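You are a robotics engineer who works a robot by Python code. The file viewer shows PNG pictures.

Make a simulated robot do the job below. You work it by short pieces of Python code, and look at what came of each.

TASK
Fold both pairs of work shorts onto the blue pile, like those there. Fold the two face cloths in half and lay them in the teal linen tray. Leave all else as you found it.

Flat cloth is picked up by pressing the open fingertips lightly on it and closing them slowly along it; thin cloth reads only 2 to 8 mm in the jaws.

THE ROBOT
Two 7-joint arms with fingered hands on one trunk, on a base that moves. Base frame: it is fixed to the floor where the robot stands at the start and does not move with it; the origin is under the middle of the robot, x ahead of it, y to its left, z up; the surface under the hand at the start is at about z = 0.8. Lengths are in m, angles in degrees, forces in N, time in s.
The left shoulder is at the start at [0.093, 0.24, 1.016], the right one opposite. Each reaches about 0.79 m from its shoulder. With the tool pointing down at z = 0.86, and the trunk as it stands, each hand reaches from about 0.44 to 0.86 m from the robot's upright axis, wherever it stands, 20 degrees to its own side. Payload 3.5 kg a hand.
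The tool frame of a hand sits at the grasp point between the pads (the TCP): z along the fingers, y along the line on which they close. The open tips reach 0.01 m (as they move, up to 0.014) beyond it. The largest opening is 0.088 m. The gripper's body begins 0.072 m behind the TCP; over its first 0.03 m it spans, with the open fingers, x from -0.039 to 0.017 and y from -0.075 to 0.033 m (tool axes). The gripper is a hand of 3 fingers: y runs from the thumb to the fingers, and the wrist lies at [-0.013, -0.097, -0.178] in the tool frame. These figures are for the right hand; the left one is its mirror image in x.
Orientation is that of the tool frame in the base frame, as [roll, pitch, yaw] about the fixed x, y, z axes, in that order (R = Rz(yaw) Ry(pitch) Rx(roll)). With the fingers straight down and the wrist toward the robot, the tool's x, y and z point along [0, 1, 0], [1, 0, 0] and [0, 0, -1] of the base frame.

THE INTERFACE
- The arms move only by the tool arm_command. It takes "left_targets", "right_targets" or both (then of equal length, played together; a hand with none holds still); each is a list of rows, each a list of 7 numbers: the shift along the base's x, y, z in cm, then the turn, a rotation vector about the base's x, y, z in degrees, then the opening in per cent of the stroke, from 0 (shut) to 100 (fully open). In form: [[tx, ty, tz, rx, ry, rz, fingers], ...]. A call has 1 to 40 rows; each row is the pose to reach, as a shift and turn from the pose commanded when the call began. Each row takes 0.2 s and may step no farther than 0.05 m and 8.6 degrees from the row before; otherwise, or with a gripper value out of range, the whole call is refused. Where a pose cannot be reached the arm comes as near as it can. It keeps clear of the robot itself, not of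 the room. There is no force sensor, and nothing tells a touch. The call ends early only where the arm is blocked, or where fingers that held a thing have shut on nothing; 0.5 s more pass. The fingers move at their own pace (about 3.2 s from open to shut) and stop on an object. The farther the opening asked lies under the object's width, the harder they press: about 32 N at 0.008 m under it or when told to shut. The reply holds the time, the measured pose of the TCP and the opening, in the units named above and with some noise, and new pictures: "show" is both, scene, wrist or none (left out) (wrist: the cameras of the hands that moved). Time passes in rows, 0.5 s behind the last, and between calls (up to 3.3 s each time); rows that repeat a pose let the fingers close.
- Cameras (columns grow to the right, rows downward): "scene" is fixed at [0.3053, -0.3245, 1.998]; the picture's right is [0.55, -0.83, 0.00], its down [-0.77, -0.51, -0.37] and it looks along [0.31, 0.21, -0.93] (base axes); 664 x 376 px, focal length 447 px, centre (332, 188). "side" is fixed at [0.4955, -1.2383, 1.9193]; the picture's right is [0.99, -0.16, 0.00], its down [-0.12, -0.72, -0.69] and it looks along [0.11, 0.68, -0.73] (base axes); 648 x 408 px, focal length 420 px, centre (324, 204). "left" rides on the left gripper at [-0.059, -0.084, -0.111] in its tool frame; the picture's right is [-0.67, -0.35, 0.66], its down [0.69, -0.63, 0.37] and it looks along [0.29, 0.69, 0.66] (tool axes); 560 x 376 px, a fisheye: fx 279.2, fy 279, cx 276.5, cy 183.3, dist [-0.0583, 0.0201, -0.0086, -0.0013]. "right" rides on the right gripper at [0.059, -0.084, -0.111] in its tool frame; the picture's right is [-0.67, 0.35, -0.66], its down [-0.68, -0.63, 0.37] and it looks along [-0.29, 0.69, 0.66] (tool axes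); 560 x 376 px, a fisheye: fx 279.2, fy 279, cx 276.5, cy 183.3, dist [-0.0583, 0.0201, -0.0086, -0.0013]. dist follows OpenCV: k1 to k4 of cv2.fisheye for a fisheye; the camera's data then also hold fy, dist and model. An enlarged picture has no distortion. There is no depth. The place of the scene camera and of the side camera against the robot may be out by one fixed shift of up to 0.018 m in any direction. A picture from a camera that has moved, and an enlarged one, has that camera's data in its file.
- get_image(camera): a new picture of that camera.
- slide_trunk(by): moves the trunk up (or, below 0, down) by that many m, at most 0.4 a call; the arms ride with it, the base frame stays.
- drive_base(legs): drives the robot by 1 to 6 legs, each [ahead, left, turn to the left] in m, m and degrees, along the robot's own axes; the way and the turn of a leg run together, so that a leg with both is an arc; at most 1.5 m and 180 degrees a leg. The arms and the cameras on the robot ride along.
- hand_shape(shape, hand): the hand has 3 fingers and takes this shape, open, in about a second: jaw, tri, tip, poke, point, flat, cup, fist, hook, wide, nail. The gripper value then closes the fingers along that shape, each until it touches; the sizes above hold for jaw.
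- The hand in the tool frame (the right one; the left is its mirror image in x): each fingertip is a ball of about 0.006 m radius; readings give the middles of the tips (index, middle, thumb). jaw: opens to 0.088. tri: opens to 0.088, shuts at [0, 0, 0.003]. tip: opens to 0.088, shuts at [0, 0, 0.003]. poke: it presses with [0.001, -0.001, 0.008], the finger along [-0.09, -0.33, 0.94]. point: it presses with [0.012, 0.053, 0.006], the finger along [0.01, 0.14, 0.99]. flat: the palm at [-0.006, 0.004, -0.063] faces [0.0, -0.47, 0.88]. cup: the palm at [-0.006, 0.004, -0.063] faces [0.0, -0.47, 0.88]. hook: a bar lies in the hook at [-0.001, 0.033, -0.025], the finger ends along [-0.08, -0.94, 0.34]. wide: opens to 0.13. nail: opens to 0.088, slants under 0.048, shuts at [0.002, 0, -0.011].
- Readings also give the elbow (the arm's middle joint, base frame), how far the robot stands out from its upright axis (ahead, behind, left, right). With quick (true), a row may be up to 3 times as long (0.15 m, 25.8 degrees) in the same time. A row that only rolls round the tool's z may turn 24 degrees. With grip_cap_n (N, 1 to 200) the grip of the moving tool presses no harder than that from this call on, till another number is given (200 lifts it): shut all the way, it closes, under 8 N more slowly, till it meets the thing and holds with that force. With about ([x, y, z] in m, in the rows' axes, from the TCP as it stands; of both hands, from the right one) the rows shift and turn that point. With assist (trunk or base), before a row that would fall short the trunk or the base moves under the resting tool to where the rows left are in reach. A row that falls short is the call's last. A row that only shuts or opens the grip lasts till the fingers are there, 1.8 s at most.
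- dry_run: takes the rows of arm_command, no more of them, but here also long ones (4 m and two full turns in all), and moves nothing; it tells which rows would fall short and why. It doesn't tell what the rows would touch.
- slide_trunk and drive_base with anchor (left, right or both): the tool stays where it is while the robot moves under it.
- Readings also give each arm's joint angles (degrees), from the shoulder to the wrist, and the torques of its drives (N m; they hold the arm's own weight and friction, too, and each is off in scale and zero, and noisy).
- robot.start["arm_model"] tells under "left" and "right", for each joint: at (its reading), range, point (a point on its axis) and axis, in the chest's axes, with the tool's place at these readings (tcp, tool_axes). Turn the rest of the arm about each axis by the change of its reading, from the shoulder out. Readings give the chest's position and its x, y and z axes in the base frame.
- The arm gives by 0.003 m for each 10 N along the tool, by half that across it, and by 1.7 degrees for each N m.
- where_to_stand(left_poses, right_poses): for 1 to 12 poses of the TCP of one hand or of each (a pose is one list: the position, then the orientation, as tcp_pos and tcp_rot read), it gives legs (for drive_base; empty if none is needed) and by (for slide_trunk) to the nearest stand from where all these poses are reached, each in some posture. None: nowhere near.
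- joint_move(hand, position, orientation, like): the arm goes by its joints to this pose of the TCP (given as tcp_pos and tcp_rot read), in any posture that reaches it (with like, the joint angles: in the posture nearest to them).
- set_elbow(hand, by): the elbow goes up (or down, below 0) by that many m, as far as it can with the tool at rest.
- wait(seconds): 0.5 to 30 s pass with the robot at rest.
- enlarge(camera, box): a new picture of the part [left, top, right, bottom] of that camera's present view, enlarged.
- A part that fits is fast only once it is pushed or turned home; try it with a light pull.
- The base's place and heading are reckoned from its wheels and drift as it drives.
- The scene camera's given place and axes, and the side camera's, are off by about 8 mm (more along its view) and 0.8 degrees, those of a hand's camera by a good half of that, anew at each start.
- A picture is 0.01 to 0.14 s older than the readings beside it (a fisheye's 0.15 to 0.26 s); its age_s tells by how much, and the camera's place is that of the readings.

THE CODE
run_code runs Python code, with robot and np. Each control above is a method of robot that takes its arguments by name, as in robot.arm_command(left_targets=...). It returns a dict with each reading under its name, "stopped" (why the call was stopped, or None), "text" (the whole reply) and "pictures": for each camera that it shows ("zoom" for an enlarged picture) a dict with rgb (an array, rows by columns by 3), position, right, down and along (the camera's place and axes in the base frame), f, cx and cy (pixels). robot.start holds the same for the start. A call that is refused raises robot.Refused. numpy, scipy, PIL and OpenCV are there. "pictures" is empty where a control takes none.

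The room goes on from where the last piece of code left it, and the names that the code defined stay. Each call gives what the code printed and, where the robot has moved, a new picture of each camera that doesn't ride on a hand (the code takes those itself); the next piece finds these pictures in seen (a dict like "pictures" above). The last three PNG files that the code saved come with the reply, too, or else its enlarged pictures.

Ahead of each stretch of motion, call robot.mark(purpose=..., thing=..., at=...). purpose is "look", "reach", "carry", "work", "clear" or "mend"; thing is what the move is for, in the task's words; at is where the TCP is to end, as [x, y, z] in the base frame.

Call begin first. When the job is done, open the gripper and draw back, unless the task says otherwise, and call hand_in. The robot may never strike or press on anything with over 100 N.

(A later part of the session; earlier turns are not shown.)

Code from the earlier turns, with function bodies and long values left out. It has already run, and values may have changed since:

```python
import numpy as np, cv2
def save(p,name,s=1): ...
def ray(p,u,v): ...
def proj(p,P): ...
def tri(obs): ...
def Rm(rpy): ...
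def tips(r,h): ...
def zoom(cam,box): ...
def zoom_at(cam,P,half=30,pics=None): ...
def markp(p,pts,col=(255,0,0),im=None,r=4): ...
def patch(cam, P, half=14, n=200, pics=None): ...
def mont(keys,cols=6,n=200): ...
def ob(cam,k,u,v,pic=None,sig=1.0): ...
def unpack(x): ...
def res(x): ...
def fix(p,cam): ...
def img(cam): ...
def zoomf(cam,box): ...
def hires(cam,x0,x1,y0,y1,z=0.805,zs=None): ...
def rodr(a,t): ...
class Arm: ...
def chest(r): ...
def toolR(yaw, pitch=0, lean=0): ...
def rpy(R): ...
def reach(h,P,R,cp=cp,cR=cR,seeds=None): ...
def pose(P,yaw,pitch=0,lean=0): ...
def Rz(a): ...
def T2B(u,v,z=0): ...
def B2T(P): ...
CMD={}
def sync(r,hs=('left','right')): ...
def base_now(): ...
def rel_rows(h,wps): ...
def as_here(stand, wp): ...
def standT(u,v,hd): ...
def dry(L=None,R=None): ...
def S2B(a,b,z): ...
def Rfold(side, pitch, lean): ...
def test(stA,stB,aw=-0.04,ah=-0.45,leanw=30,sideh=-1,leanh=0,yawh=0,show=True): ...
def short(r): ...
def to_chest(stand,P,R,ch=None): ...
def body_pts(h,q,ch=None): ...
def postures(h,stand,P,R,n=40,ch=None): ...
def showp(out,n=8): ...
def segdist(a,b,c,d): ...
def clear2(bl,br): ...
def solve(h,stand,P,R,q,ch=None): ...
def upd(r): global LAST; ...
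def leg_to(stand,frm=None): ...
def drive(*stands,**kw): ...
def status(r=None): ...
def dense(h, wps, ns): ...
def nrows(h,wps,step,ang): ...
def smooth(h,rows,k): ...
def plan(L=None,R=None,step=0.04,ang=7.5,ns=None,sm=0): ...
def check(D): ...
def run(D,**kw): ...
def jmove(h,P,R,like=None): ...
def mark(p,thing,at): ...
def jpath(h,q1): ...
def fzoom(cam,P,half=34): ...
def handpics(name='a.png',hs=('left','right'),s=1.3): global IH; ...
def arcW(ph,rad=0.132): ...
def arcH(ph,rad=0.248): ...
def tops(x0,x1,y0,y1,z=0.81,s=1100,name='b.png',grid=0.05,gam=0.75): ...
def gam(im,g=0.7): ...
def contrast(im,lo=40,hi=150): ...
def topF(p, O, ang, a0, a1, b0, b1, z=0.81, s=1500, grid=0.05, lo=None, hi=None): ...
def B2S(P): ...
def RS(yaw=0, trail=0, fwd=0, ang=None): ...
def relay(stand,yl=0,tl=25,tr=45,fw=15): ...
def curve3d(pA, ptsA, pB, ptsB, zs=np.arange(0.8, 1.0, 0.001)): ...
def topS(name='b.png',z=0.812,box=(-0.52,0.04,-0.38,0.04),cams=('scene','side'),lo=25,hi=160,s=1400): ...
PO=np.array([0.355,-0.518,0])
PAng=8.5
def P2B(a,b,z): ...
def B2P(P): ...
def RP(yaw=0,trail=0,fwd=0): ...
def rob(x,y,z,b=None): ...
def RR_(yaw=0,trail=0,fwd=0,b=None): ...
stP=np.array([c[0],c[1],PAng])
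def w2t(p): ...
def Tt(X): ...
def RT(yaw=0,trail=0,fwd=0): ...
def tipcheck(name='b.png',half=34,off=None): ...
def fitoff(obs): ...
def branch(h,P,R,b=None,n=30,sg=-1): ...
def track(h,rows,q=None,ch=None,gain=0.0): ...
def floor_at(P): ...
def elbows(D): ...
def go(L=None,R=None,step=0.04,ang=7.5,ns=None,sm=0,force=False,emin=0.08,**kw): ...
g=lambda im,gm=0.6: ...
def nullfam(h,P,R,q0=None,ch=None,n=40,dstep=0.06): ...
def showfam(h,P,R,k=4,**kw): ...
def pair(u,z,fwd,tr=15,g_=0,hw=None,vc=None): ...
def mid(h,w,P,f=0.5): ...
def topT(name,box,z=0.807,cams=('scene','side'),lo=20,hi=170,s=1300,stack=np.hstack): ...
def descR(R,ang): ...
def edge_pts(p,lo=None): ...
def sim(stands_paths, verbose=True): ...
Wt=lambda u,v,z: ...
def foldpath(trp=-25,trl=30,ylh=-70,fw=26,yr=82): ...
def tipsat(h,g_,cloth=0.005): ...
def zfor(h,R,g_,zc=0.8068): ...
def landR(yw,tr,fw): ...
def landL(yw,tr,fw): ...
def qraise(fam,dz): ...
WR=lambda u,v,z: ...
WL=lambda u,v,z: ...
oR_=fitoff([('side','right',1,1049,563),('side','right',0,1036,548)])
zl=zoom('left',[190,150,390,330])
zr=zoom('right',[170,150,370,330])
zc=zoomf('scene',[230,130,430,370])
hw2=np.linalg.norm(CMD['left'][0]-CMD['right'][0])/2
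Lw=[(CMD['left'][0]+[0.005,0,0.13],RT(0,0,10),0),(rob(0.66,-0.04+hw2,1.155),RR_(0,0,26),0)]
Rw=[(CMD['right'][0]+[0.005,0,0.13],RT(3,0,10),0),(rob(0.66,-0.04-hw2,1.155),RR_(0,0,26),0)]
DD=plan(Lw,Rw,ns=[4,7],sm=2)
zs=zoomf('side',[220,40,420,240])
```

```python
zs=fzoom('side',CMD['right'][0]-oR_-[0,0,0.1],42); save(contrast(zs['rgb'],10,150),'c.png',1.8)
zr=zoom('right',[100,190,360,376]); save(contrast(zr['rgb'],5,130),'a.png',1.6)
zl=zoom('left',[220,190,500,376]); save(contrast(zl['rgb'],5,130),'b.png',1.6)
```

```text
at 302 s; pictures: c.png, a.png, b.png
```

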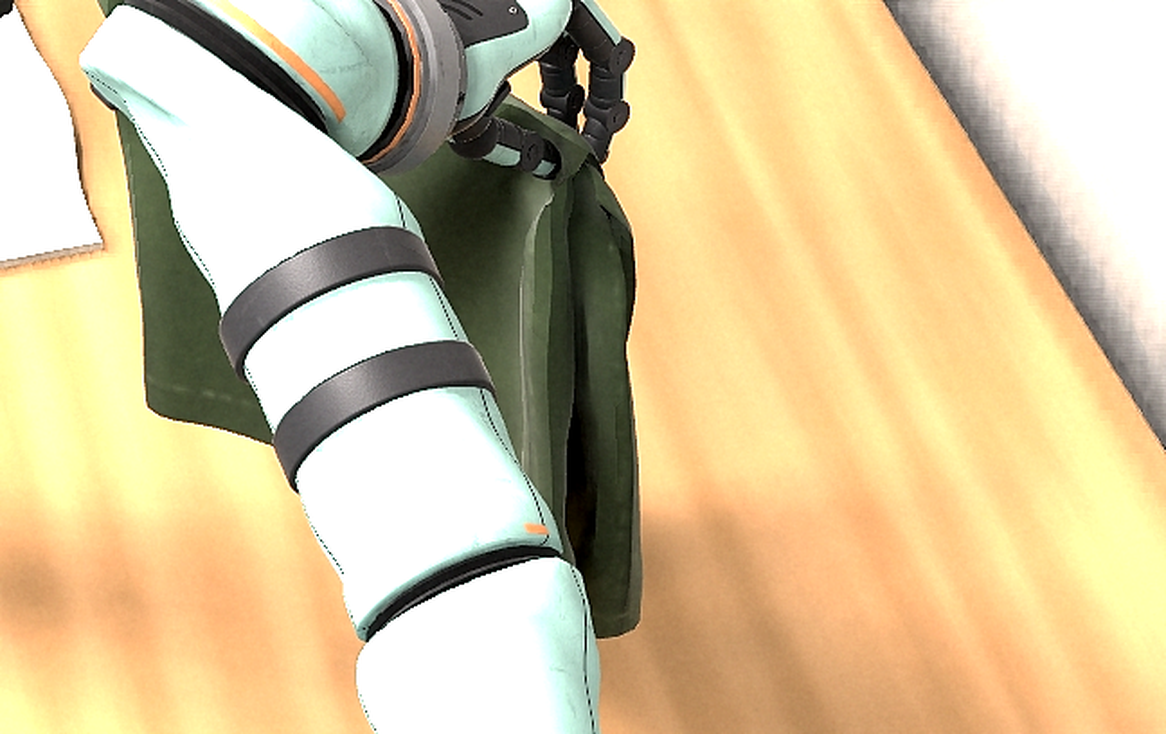

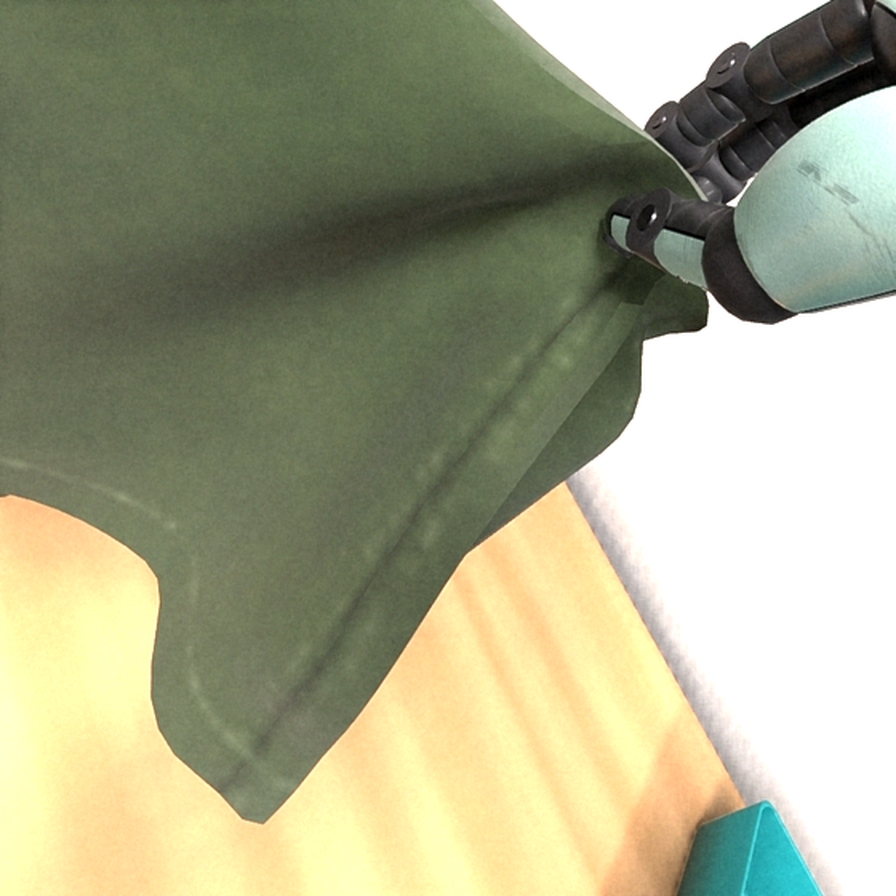

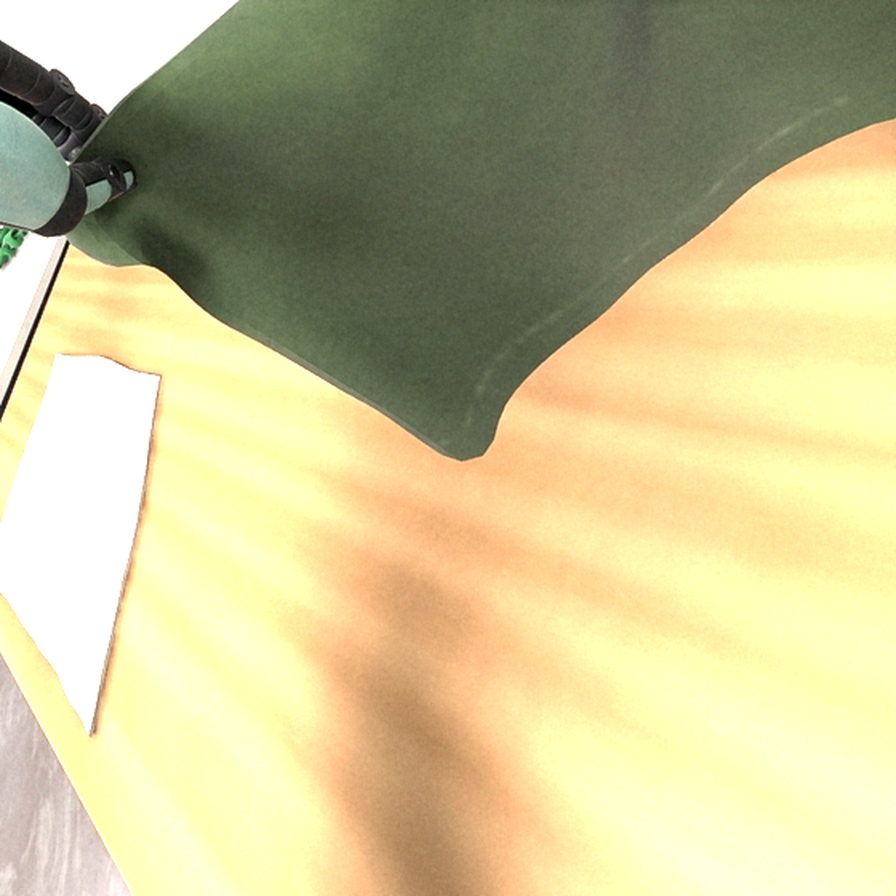

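```python
stP2=stP.copy(); stP2[:2]+=np.array([-0.012,0.0]); stP2[2]=stP[2]-2
r=drive(stP2); status(); tipcheck('b.png'); handpics('a.png')
zs=zoomf('side',[200,110,460,400]); save(g(zs['rgb']),'c.png',1.8)
```

```text
base [-0.1514, -0.7194, 6.5] t 304.6
left [0.4954, -0.5844, 1.1548] err [0. 0. 0.] w 0.0042 q [121.0, 48.0, -56.8, 88.4, 85.0, -107.8, 96.3] elb [0.204, -0.364, 1.15]
right [0.5176, -0.7916, 1.1546] err [0. 0. 0.] w 0.0032 q [113.1, 59.6, -48.9, 95.0, 86.2, -104.7, 87.4] elb [0.261, -1.054, 1.127]
chest [-0.0861, -0.7124, 1.027] t 304.6
at 306 s; pictures: scene, side, b.png, a.png, c.png
```

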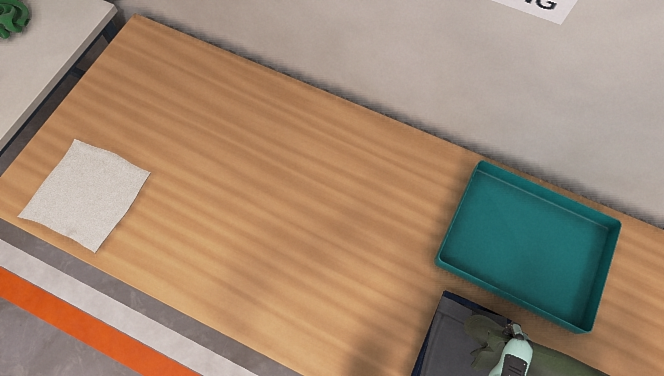

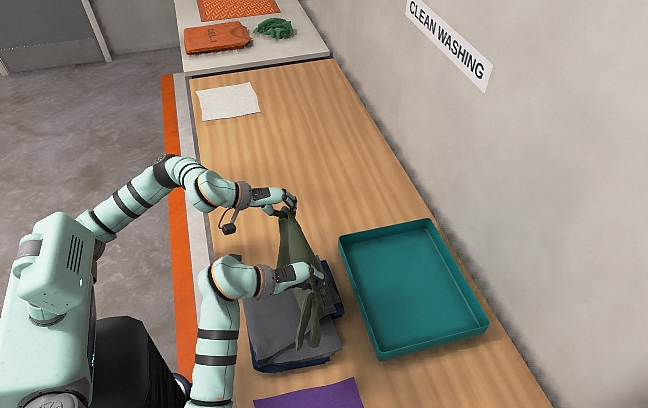

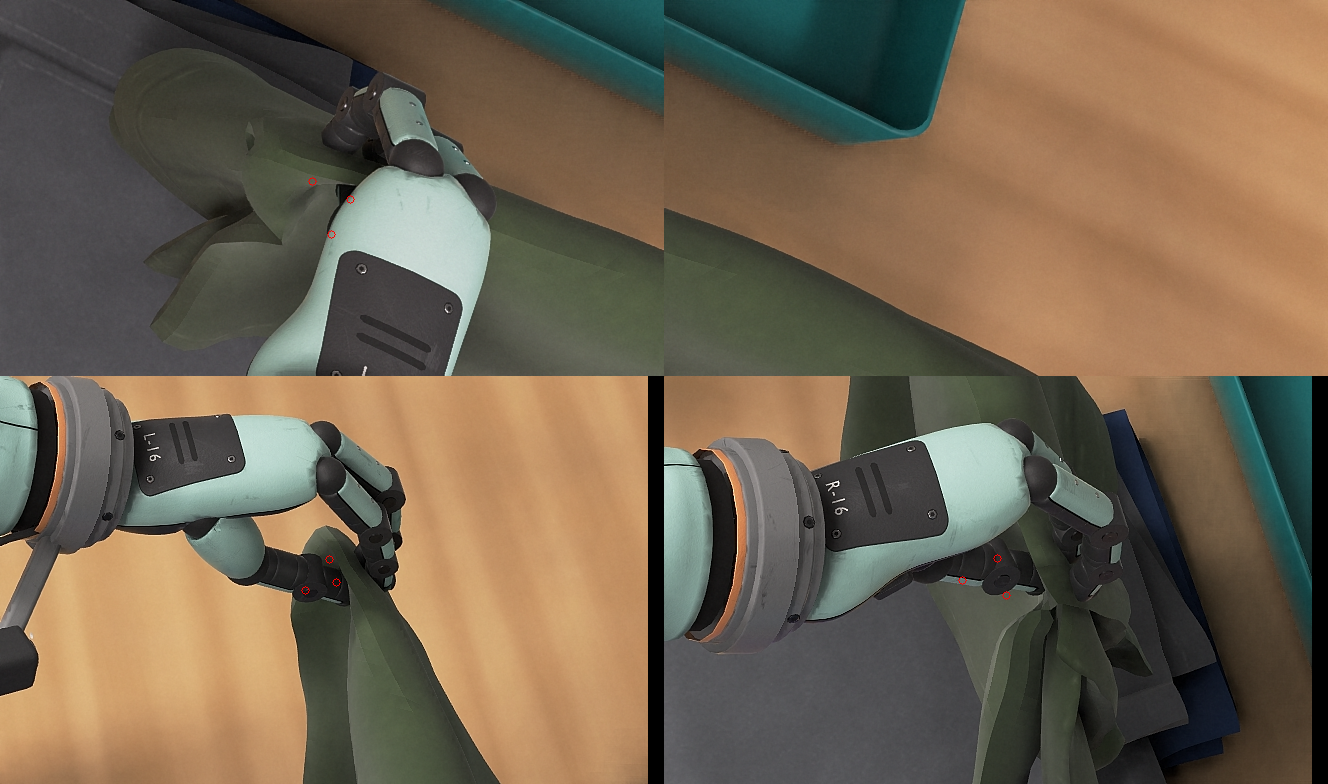

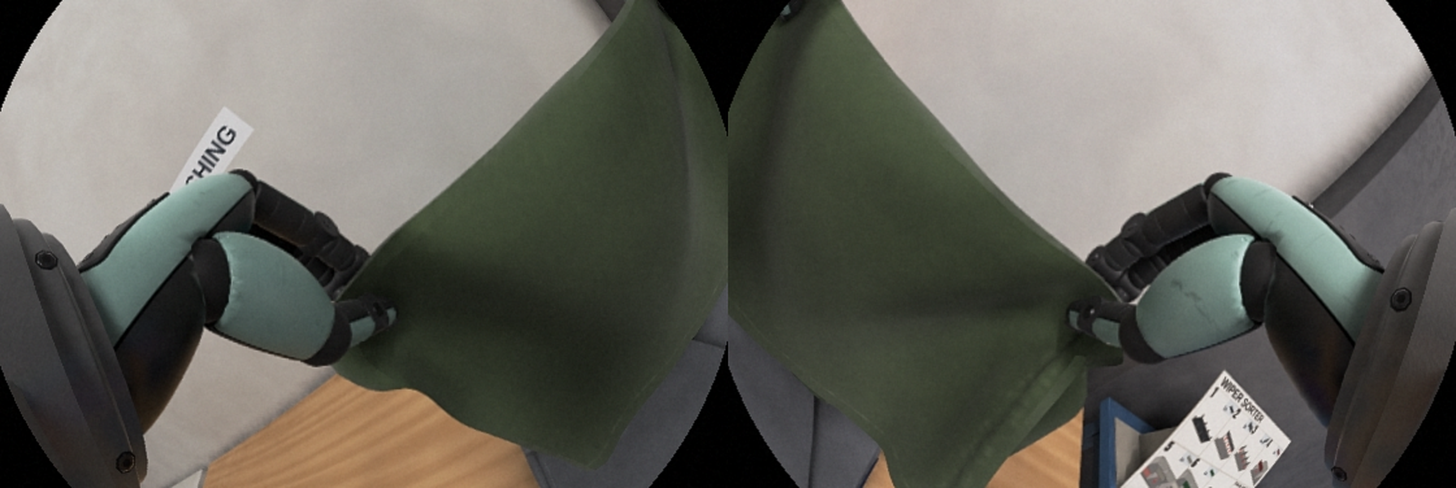

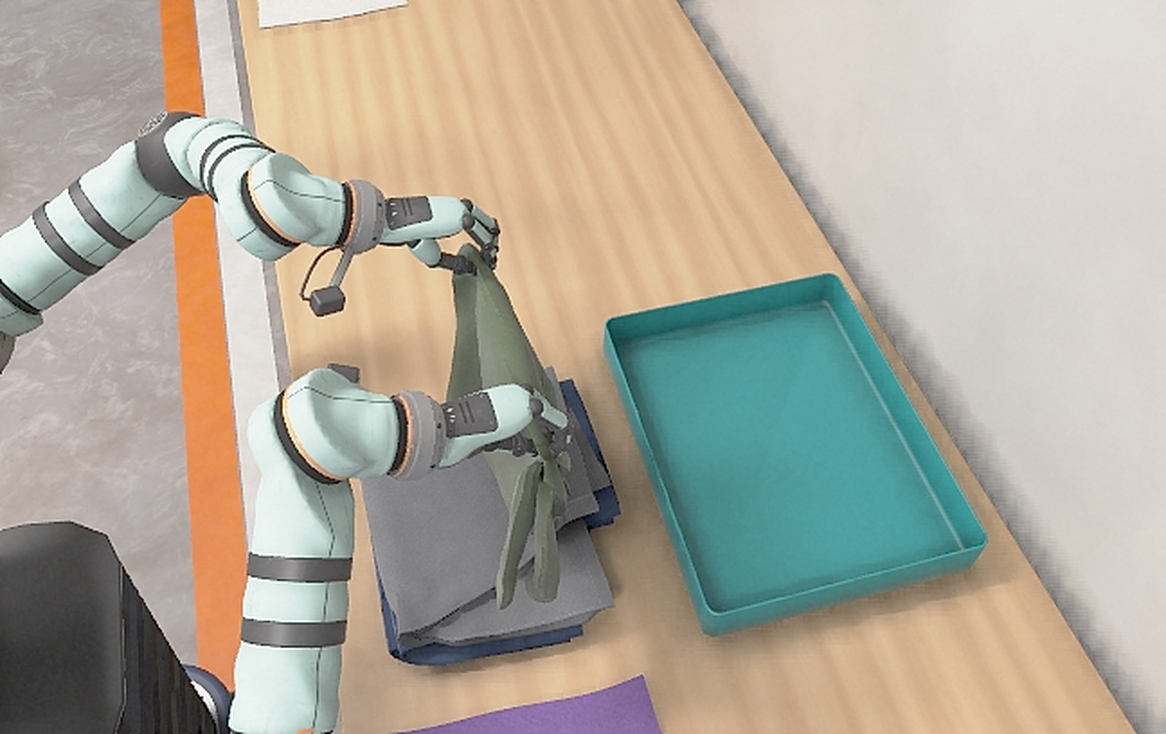

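```python
oL_=fitoff([('side','left',2,345,594),('side','left',0,381,579),('scene','left',1,340,140)])
oR_=fitoff([('side','right',1,1083,586),('side','right',2,1040,583)])
for h,o in(('left',oL_),('right',oR_)): print(h,B2P(CMD[h][0]-o).round(4))
for cam in ('scene','side'):
    pass
C_=np.array([P2B(a,b,0) for a in(-0.06,0.34) for b in(0.06,-0.38)])
ims=[topF(hires(c,C_[:,0].min(),C_[:,0].max(),C_[:,1].min(),C_[:,1].max(),0.86),PO,PAng,-0.06,0.34,-0.38,0.06,z=0.855,lo=20,hi=200,s=1600) for c in('scene','side')]
save(np.hstack(ims),'a.png')
zs=fzoom('side',P2B(0.13,-0.24,0.95),60); save(g(zs['rgb']),'b.png',2)
```

```text
[-0.0176 -0.0147] [ 2. -4. -3.  3.  1. -0.]
[-0.0276 -0.0143] [ 1.  6. -1. -6.]
left [ 0.1486 -0.0745  1.1548]
right [ 0.1498 -0.2846  1.1546]
at 308 s; pictures: a.png, b.png
```

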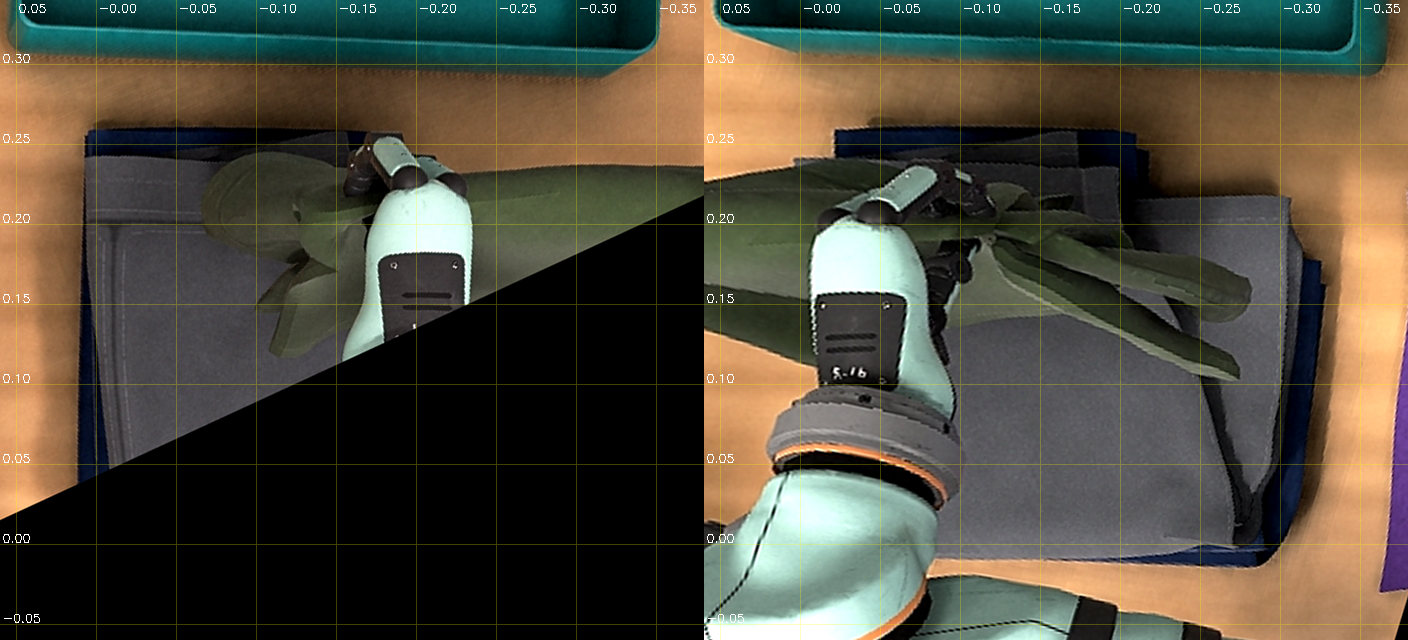

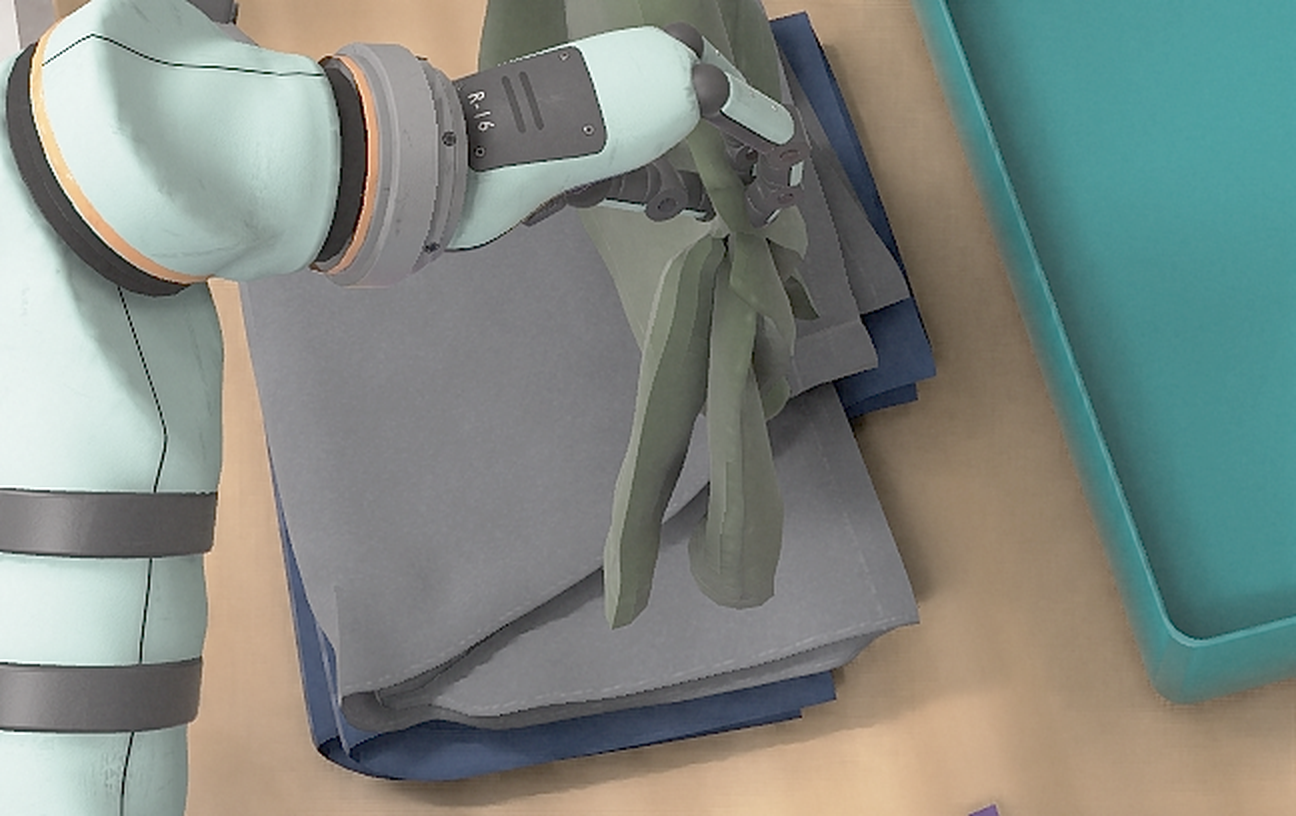

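```python
bL,bR=-0.034,-0.2435
layG=[(0.245,1.14,29),(0.245,1.078,29),(0.205,1.036,29),(0.14,0.985,30),(0.078,0.937,30),(0.022,0.898,29)]
Lw=[(P2B(a,bL,z)+oL_,RP(-2,0,f),0) for a,z,f in layG]; Rw=[(P2B(a,bR,z)+oR_,RP(-2,0,f),0) for a,z,f in layG]
print(np.linalg.norm(Lw[0][0]-Rw[0][0]))
DD=plan(Lw,Rw,ns=[5,3,3,4,4,4],sm=1); print(check(DD),elbows(DD))
print([B2T(x[1]).round(2).tolist() for x in track('right',DD['right'])[::4]])
assert check(DD)=='OK'
mark('carry','green work shorts onto the blue pile',Rw[-1][0])
r=run({h:DD[h][:15] for h in DD}); status()
zs=fzoom('side',P2B(0.13,-0.2,0.92),60); save(g(zs['rgb']),'b.png',2); handpics('a.png')
zc=zoomf('scene',[410,270,600,376]); save(g(zc['rgb']),'c.png',1.5)
```

```text
0.20787656314521646
OK {'left': (np.float64(0.231), np.float64(0.184), [87.0, 56.0, -67.0, 138.0, 62.0, -125.0, 135.0]), 'right': (np.float64(0.256), np.float64(0.183), [82.0, 58.0, -61.0, 139.0, 60.0, -122.0, 131.0])}
[[0.12, -1.07, 1.12], [0.15, -1.01, 1.11], [0.15, -1.04, 1.07], [0.13, -1.08, 1.04], [0.12, -1.1, 1.02], [0.11, -1.11, 0.99]]
left [0.4802, -0.546, 0.9851] err [-0.9 -0.4 -0.1] w 0.0042 q [97.1, 56.1, -59.7, 113.3, 61.9, -101.6, 108.2] elb [0.19, -0.296, 1.047]
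right [0.5019, -0.7517, 0.985] err [-0.2  0.7 -0.2] w 0.0032 q [93.5, 56.5, -55.4, 114.2, 60.8, -100.1, 106.2] elb [0.273, -1.064, 1.033]
chest [-0.0859, -0.7122, 1.0265] t 311.6
at 312 s; pictures: scene, side, b.png, a.png, c.png
```

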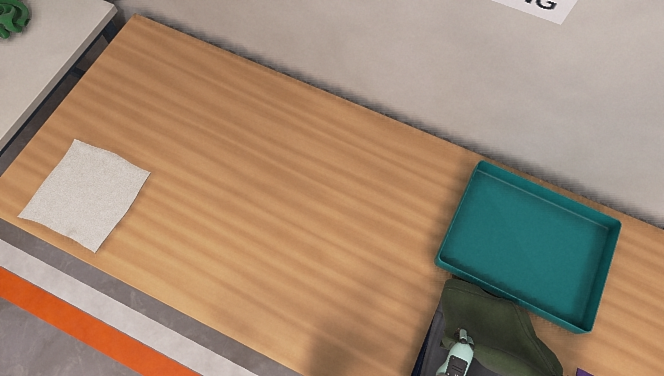

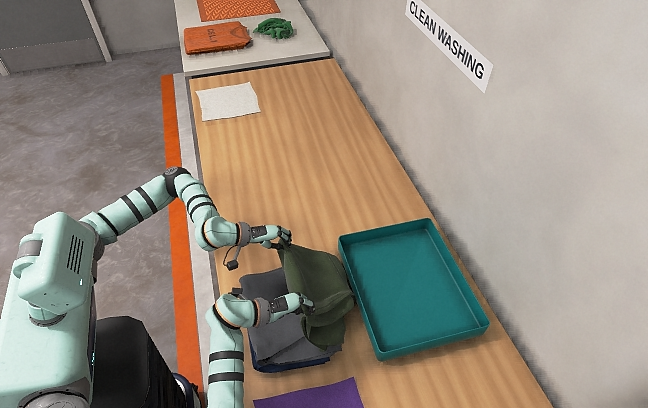

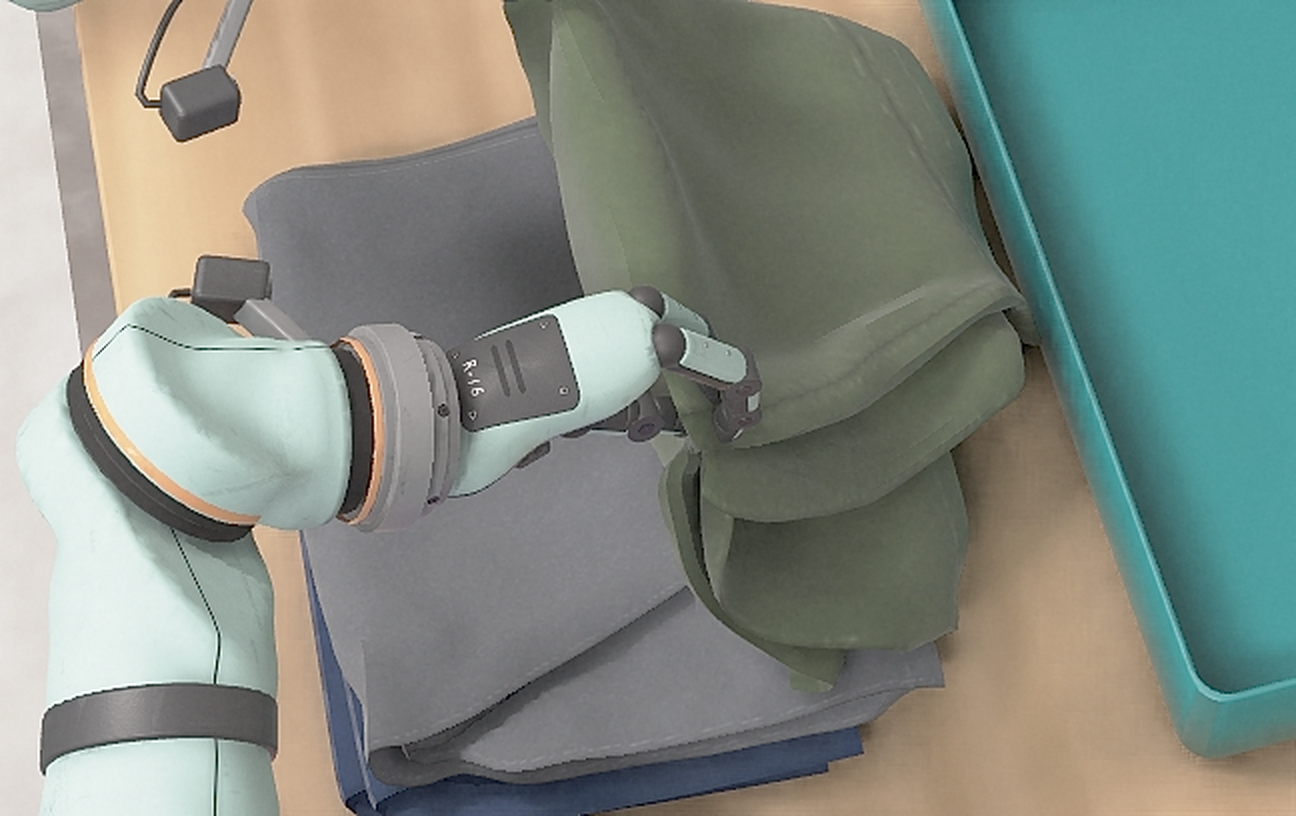

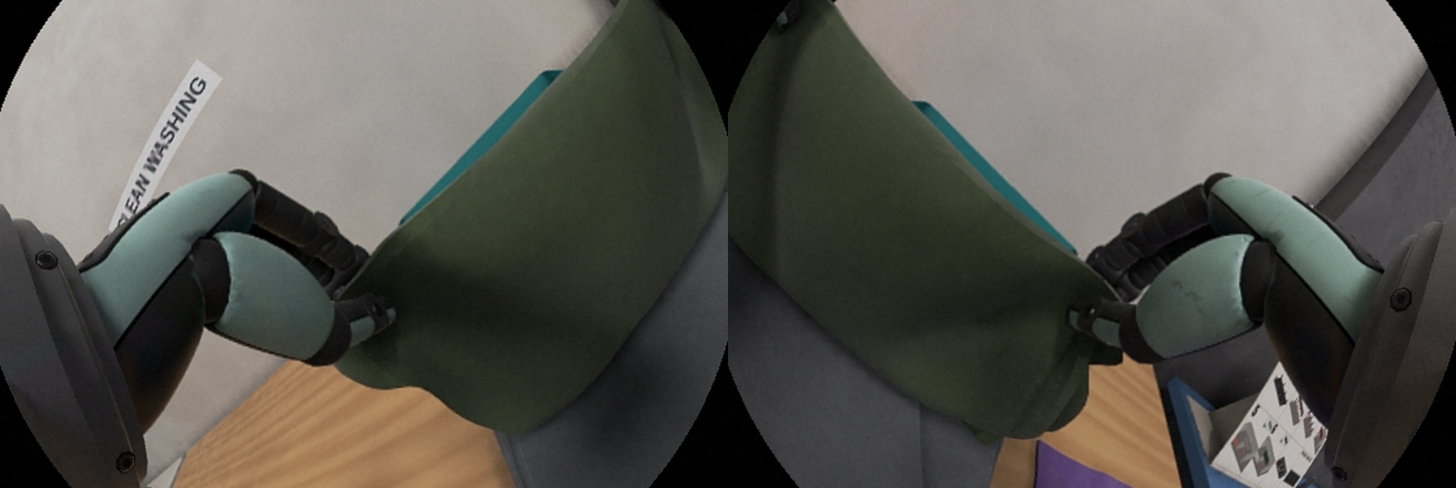

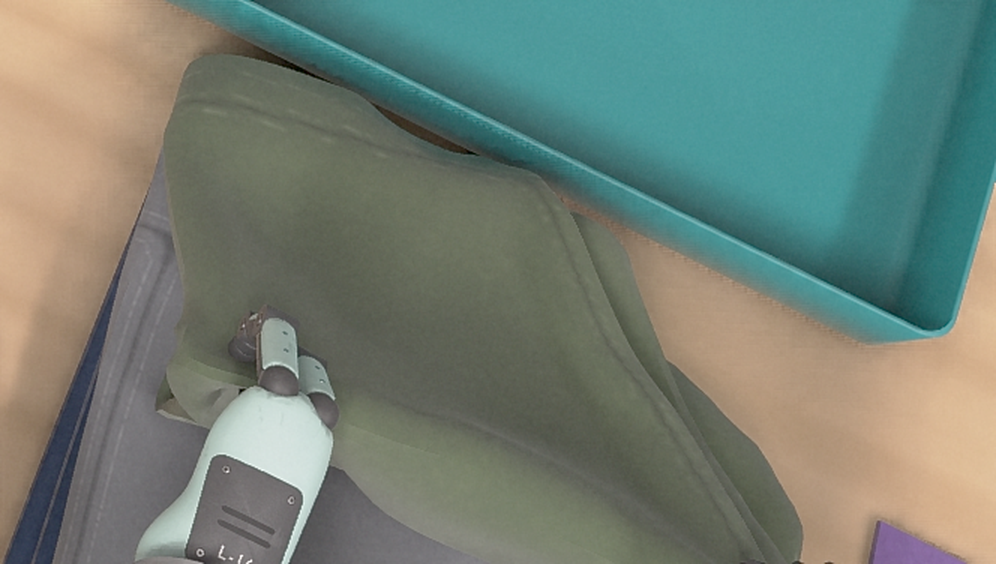

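```python
r=run({h:DD[h][15:] for h in DD}); status()
zs=fzoom('side',P2B(0.13,-0.2,0.88),60); save(g(zs['rgb']),'b.png',2); handpics('a.png')
ims=[topF(hires(c,C_[:,0].min(),C_[:,0].max(),C_[:,1].min(),C_[:,1].max(),0.87),PO,PAng,-0.06,0.34,-0.38,0.06,z=0.87,lo=10,hi=180,s=1600) for c in('scene','side')]
save(np.hstack(ims),'c.png')
```

```text
left [0.3632, -0.5637, 0.898] err [-1.  -0.7  0. ] w 0.0042 q [87.9, 55.7, -66.8, 138.3, 63.9, -126.9, 136.9] elb [0.181, -0.286, 1.001]
right [0.3852, -0.77, 0.8983] err [ 0.  -0.1  0.3] w 0.0032 q [80.9, 57.7, -59.9, 140.1, 60.1, -123.5, 130.9] elb [0.257, -1.087, 0.98]
chest [-0.0864, -0.7123, 1.0265] t 313.7
at 314 s; pictures: scene, side, b.png, a.png, c.png
```

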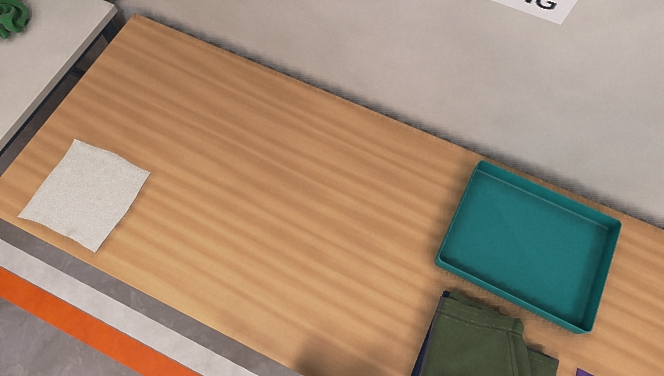

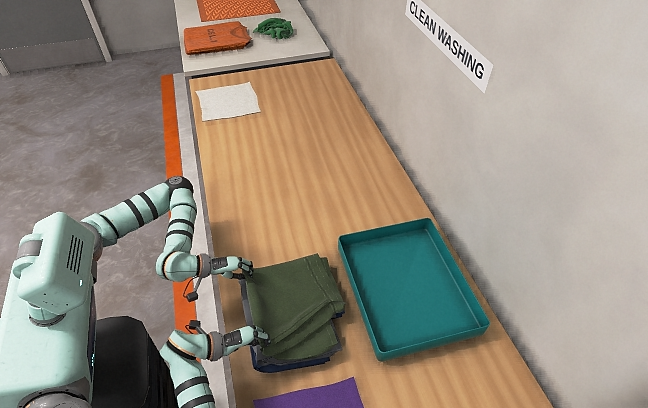

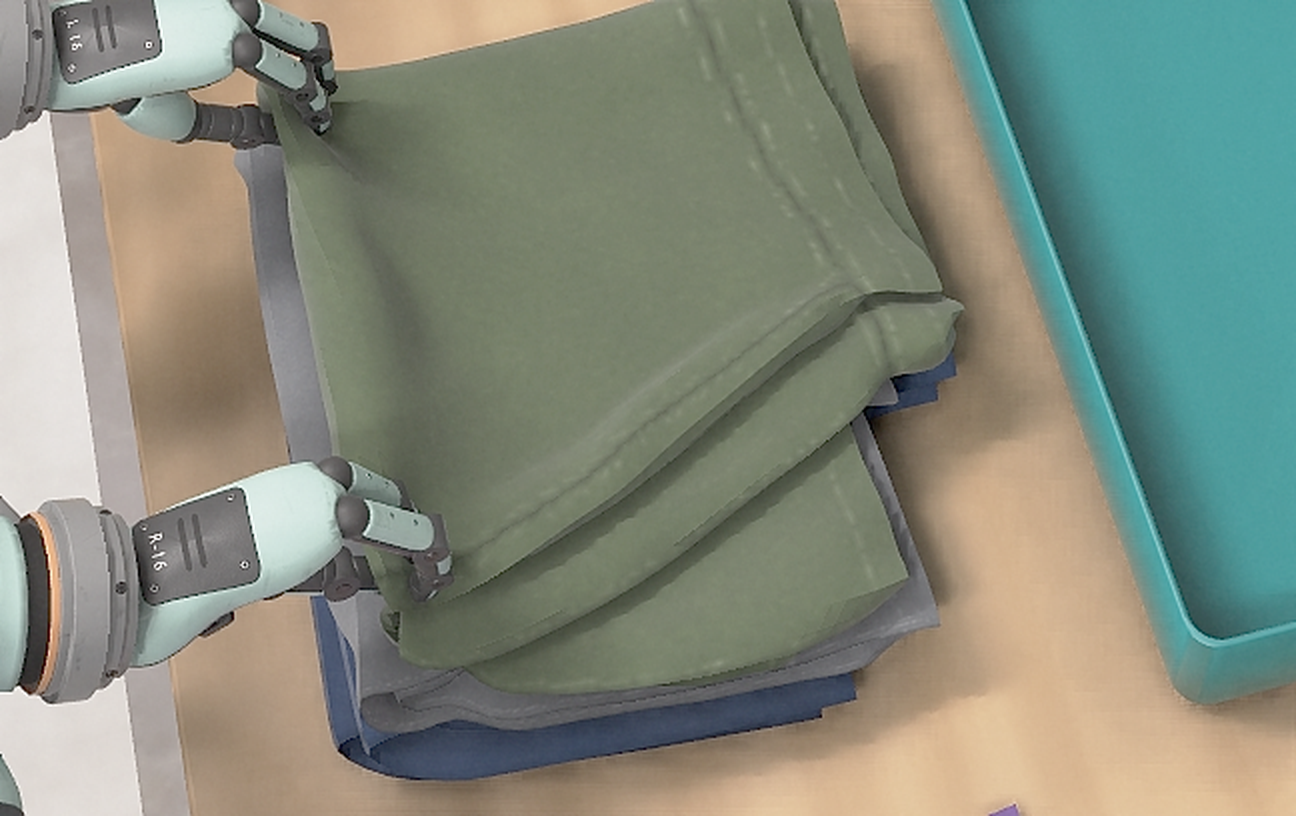

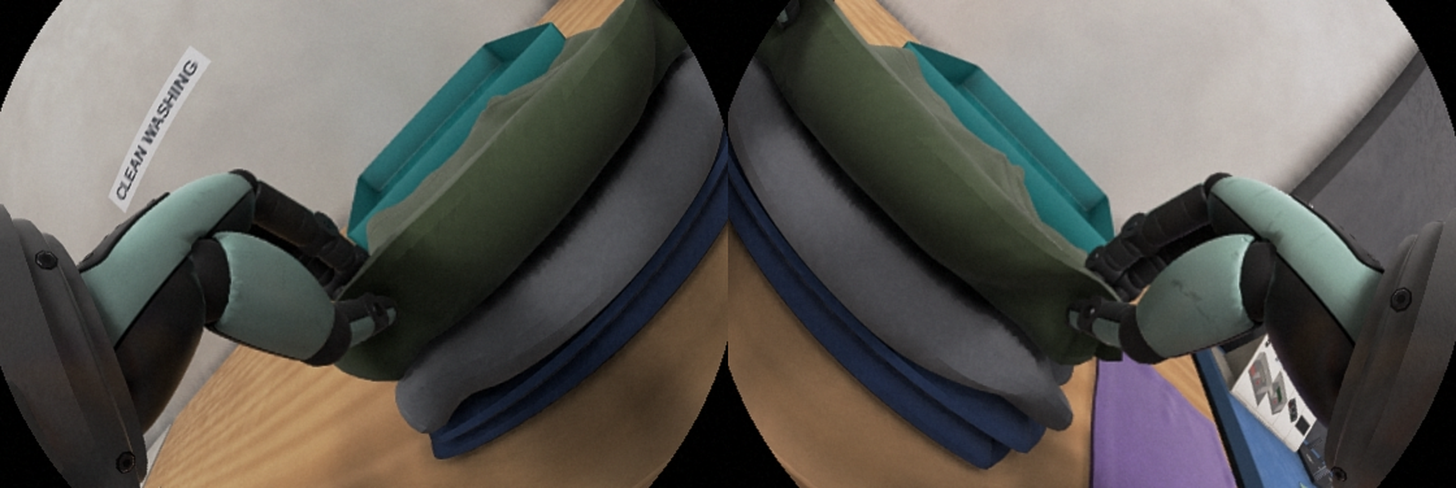

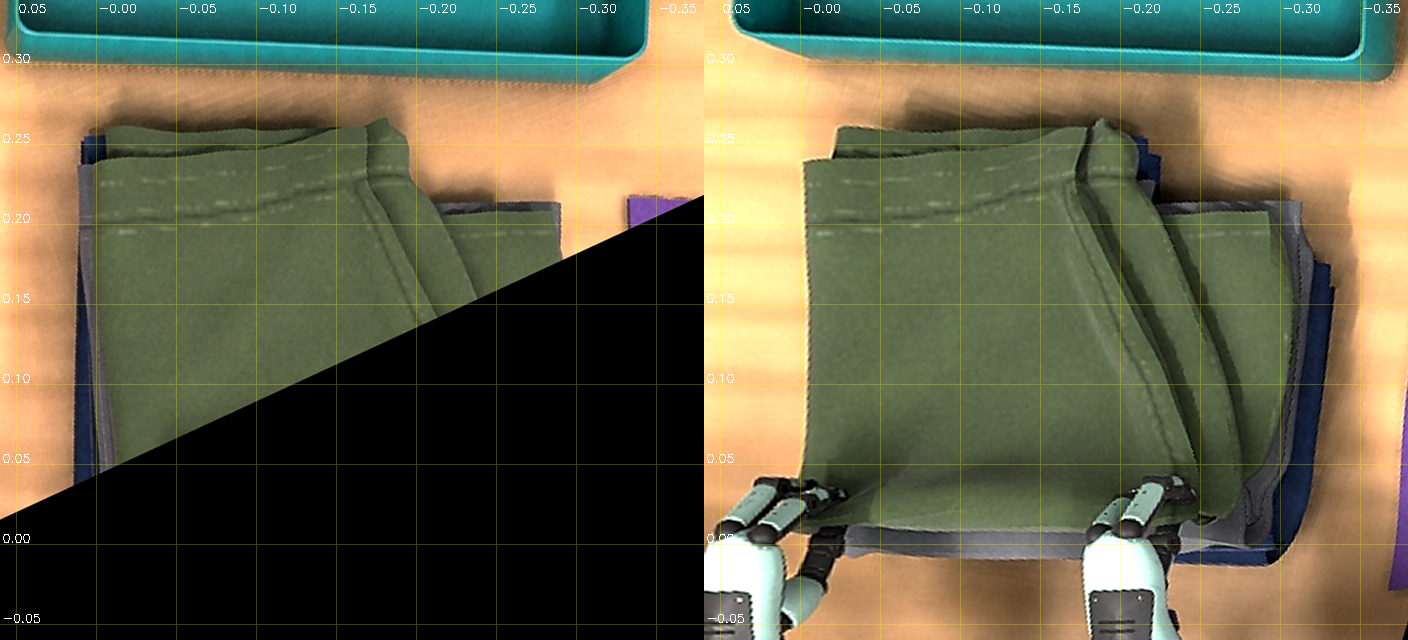

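```python
rel=[(0.014,0.888,29,0),(0.011,0.891,29,30),(0.008,0.90,29,55),(0.015,0.985,22,62)]
Lw=[(P2B(a,bL,z)+oL_,RP(-2,0,f),g_) for a,z,f,g_ in rel]; Rw=[(P2B(a,bR,z)+oR_,RP(-2,0,f),g_) for a,z,f,g_ in rel]
DD=plan(Lw,Rw,ns=[2,5,4,4]); print(check(DD),elbows(DD))
assert check(DD)=='OK'
r=run({h:DD[h][:2] for h in DD}); mark('clear','green work shorts',Rw[-1][0]); r=run({h:DD[h][2:] for h in DD}); status()
zs=fzoom('side',P2B(0.13,-0.2,0.88),60); save(g(zs['rgb']),'b.png',2); handpics('a.png')
ims=[topF(hires(c,C_[:,0].min(),C_[:,0].max(),C_[:,1].min(),C_[:,1].max(),0.87),PO,PAng,-0.06,0.34,-0.38,0.06,z=0.87,lo=10,hi=180,s=1600) for c in('scene','side')]
save(np.hstack(ims),'c.png')
```

```text
OK {'left': (np.float64(0.235), np.float64(0.997), [100.0, 59.0, -56.0, 134.0, 91.0, -127.0, 132.0]), 'right': (np.float64(0.97), np.float64(0.997), [95.0, 60.0, -50.0, 135.0, 90.0, -129.0, 130.0])}
left [0.356, -0.5642, 0.9859] err [-1.3 -0.1  0.9] w 0.0541 q [100.2, 58.8, -55.8, 134.5, 91.9, -129.4, 133.8] elb [0.182, -0.289, 1.069]
right [0.3784, -0.7714, 0.9846] err [ 0.2 -0.5 -0.4] w 0.055 q [94.7, 60.7, -50.2, 136.2, 90.4, -128.1, 130.4] elb [0.263, -1.081, 1.051]
chest [-0.0873, -0.7124, 1.028] t 319.3
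at 319 s; pictures: scene, side, b.png, a.png, c.png
```

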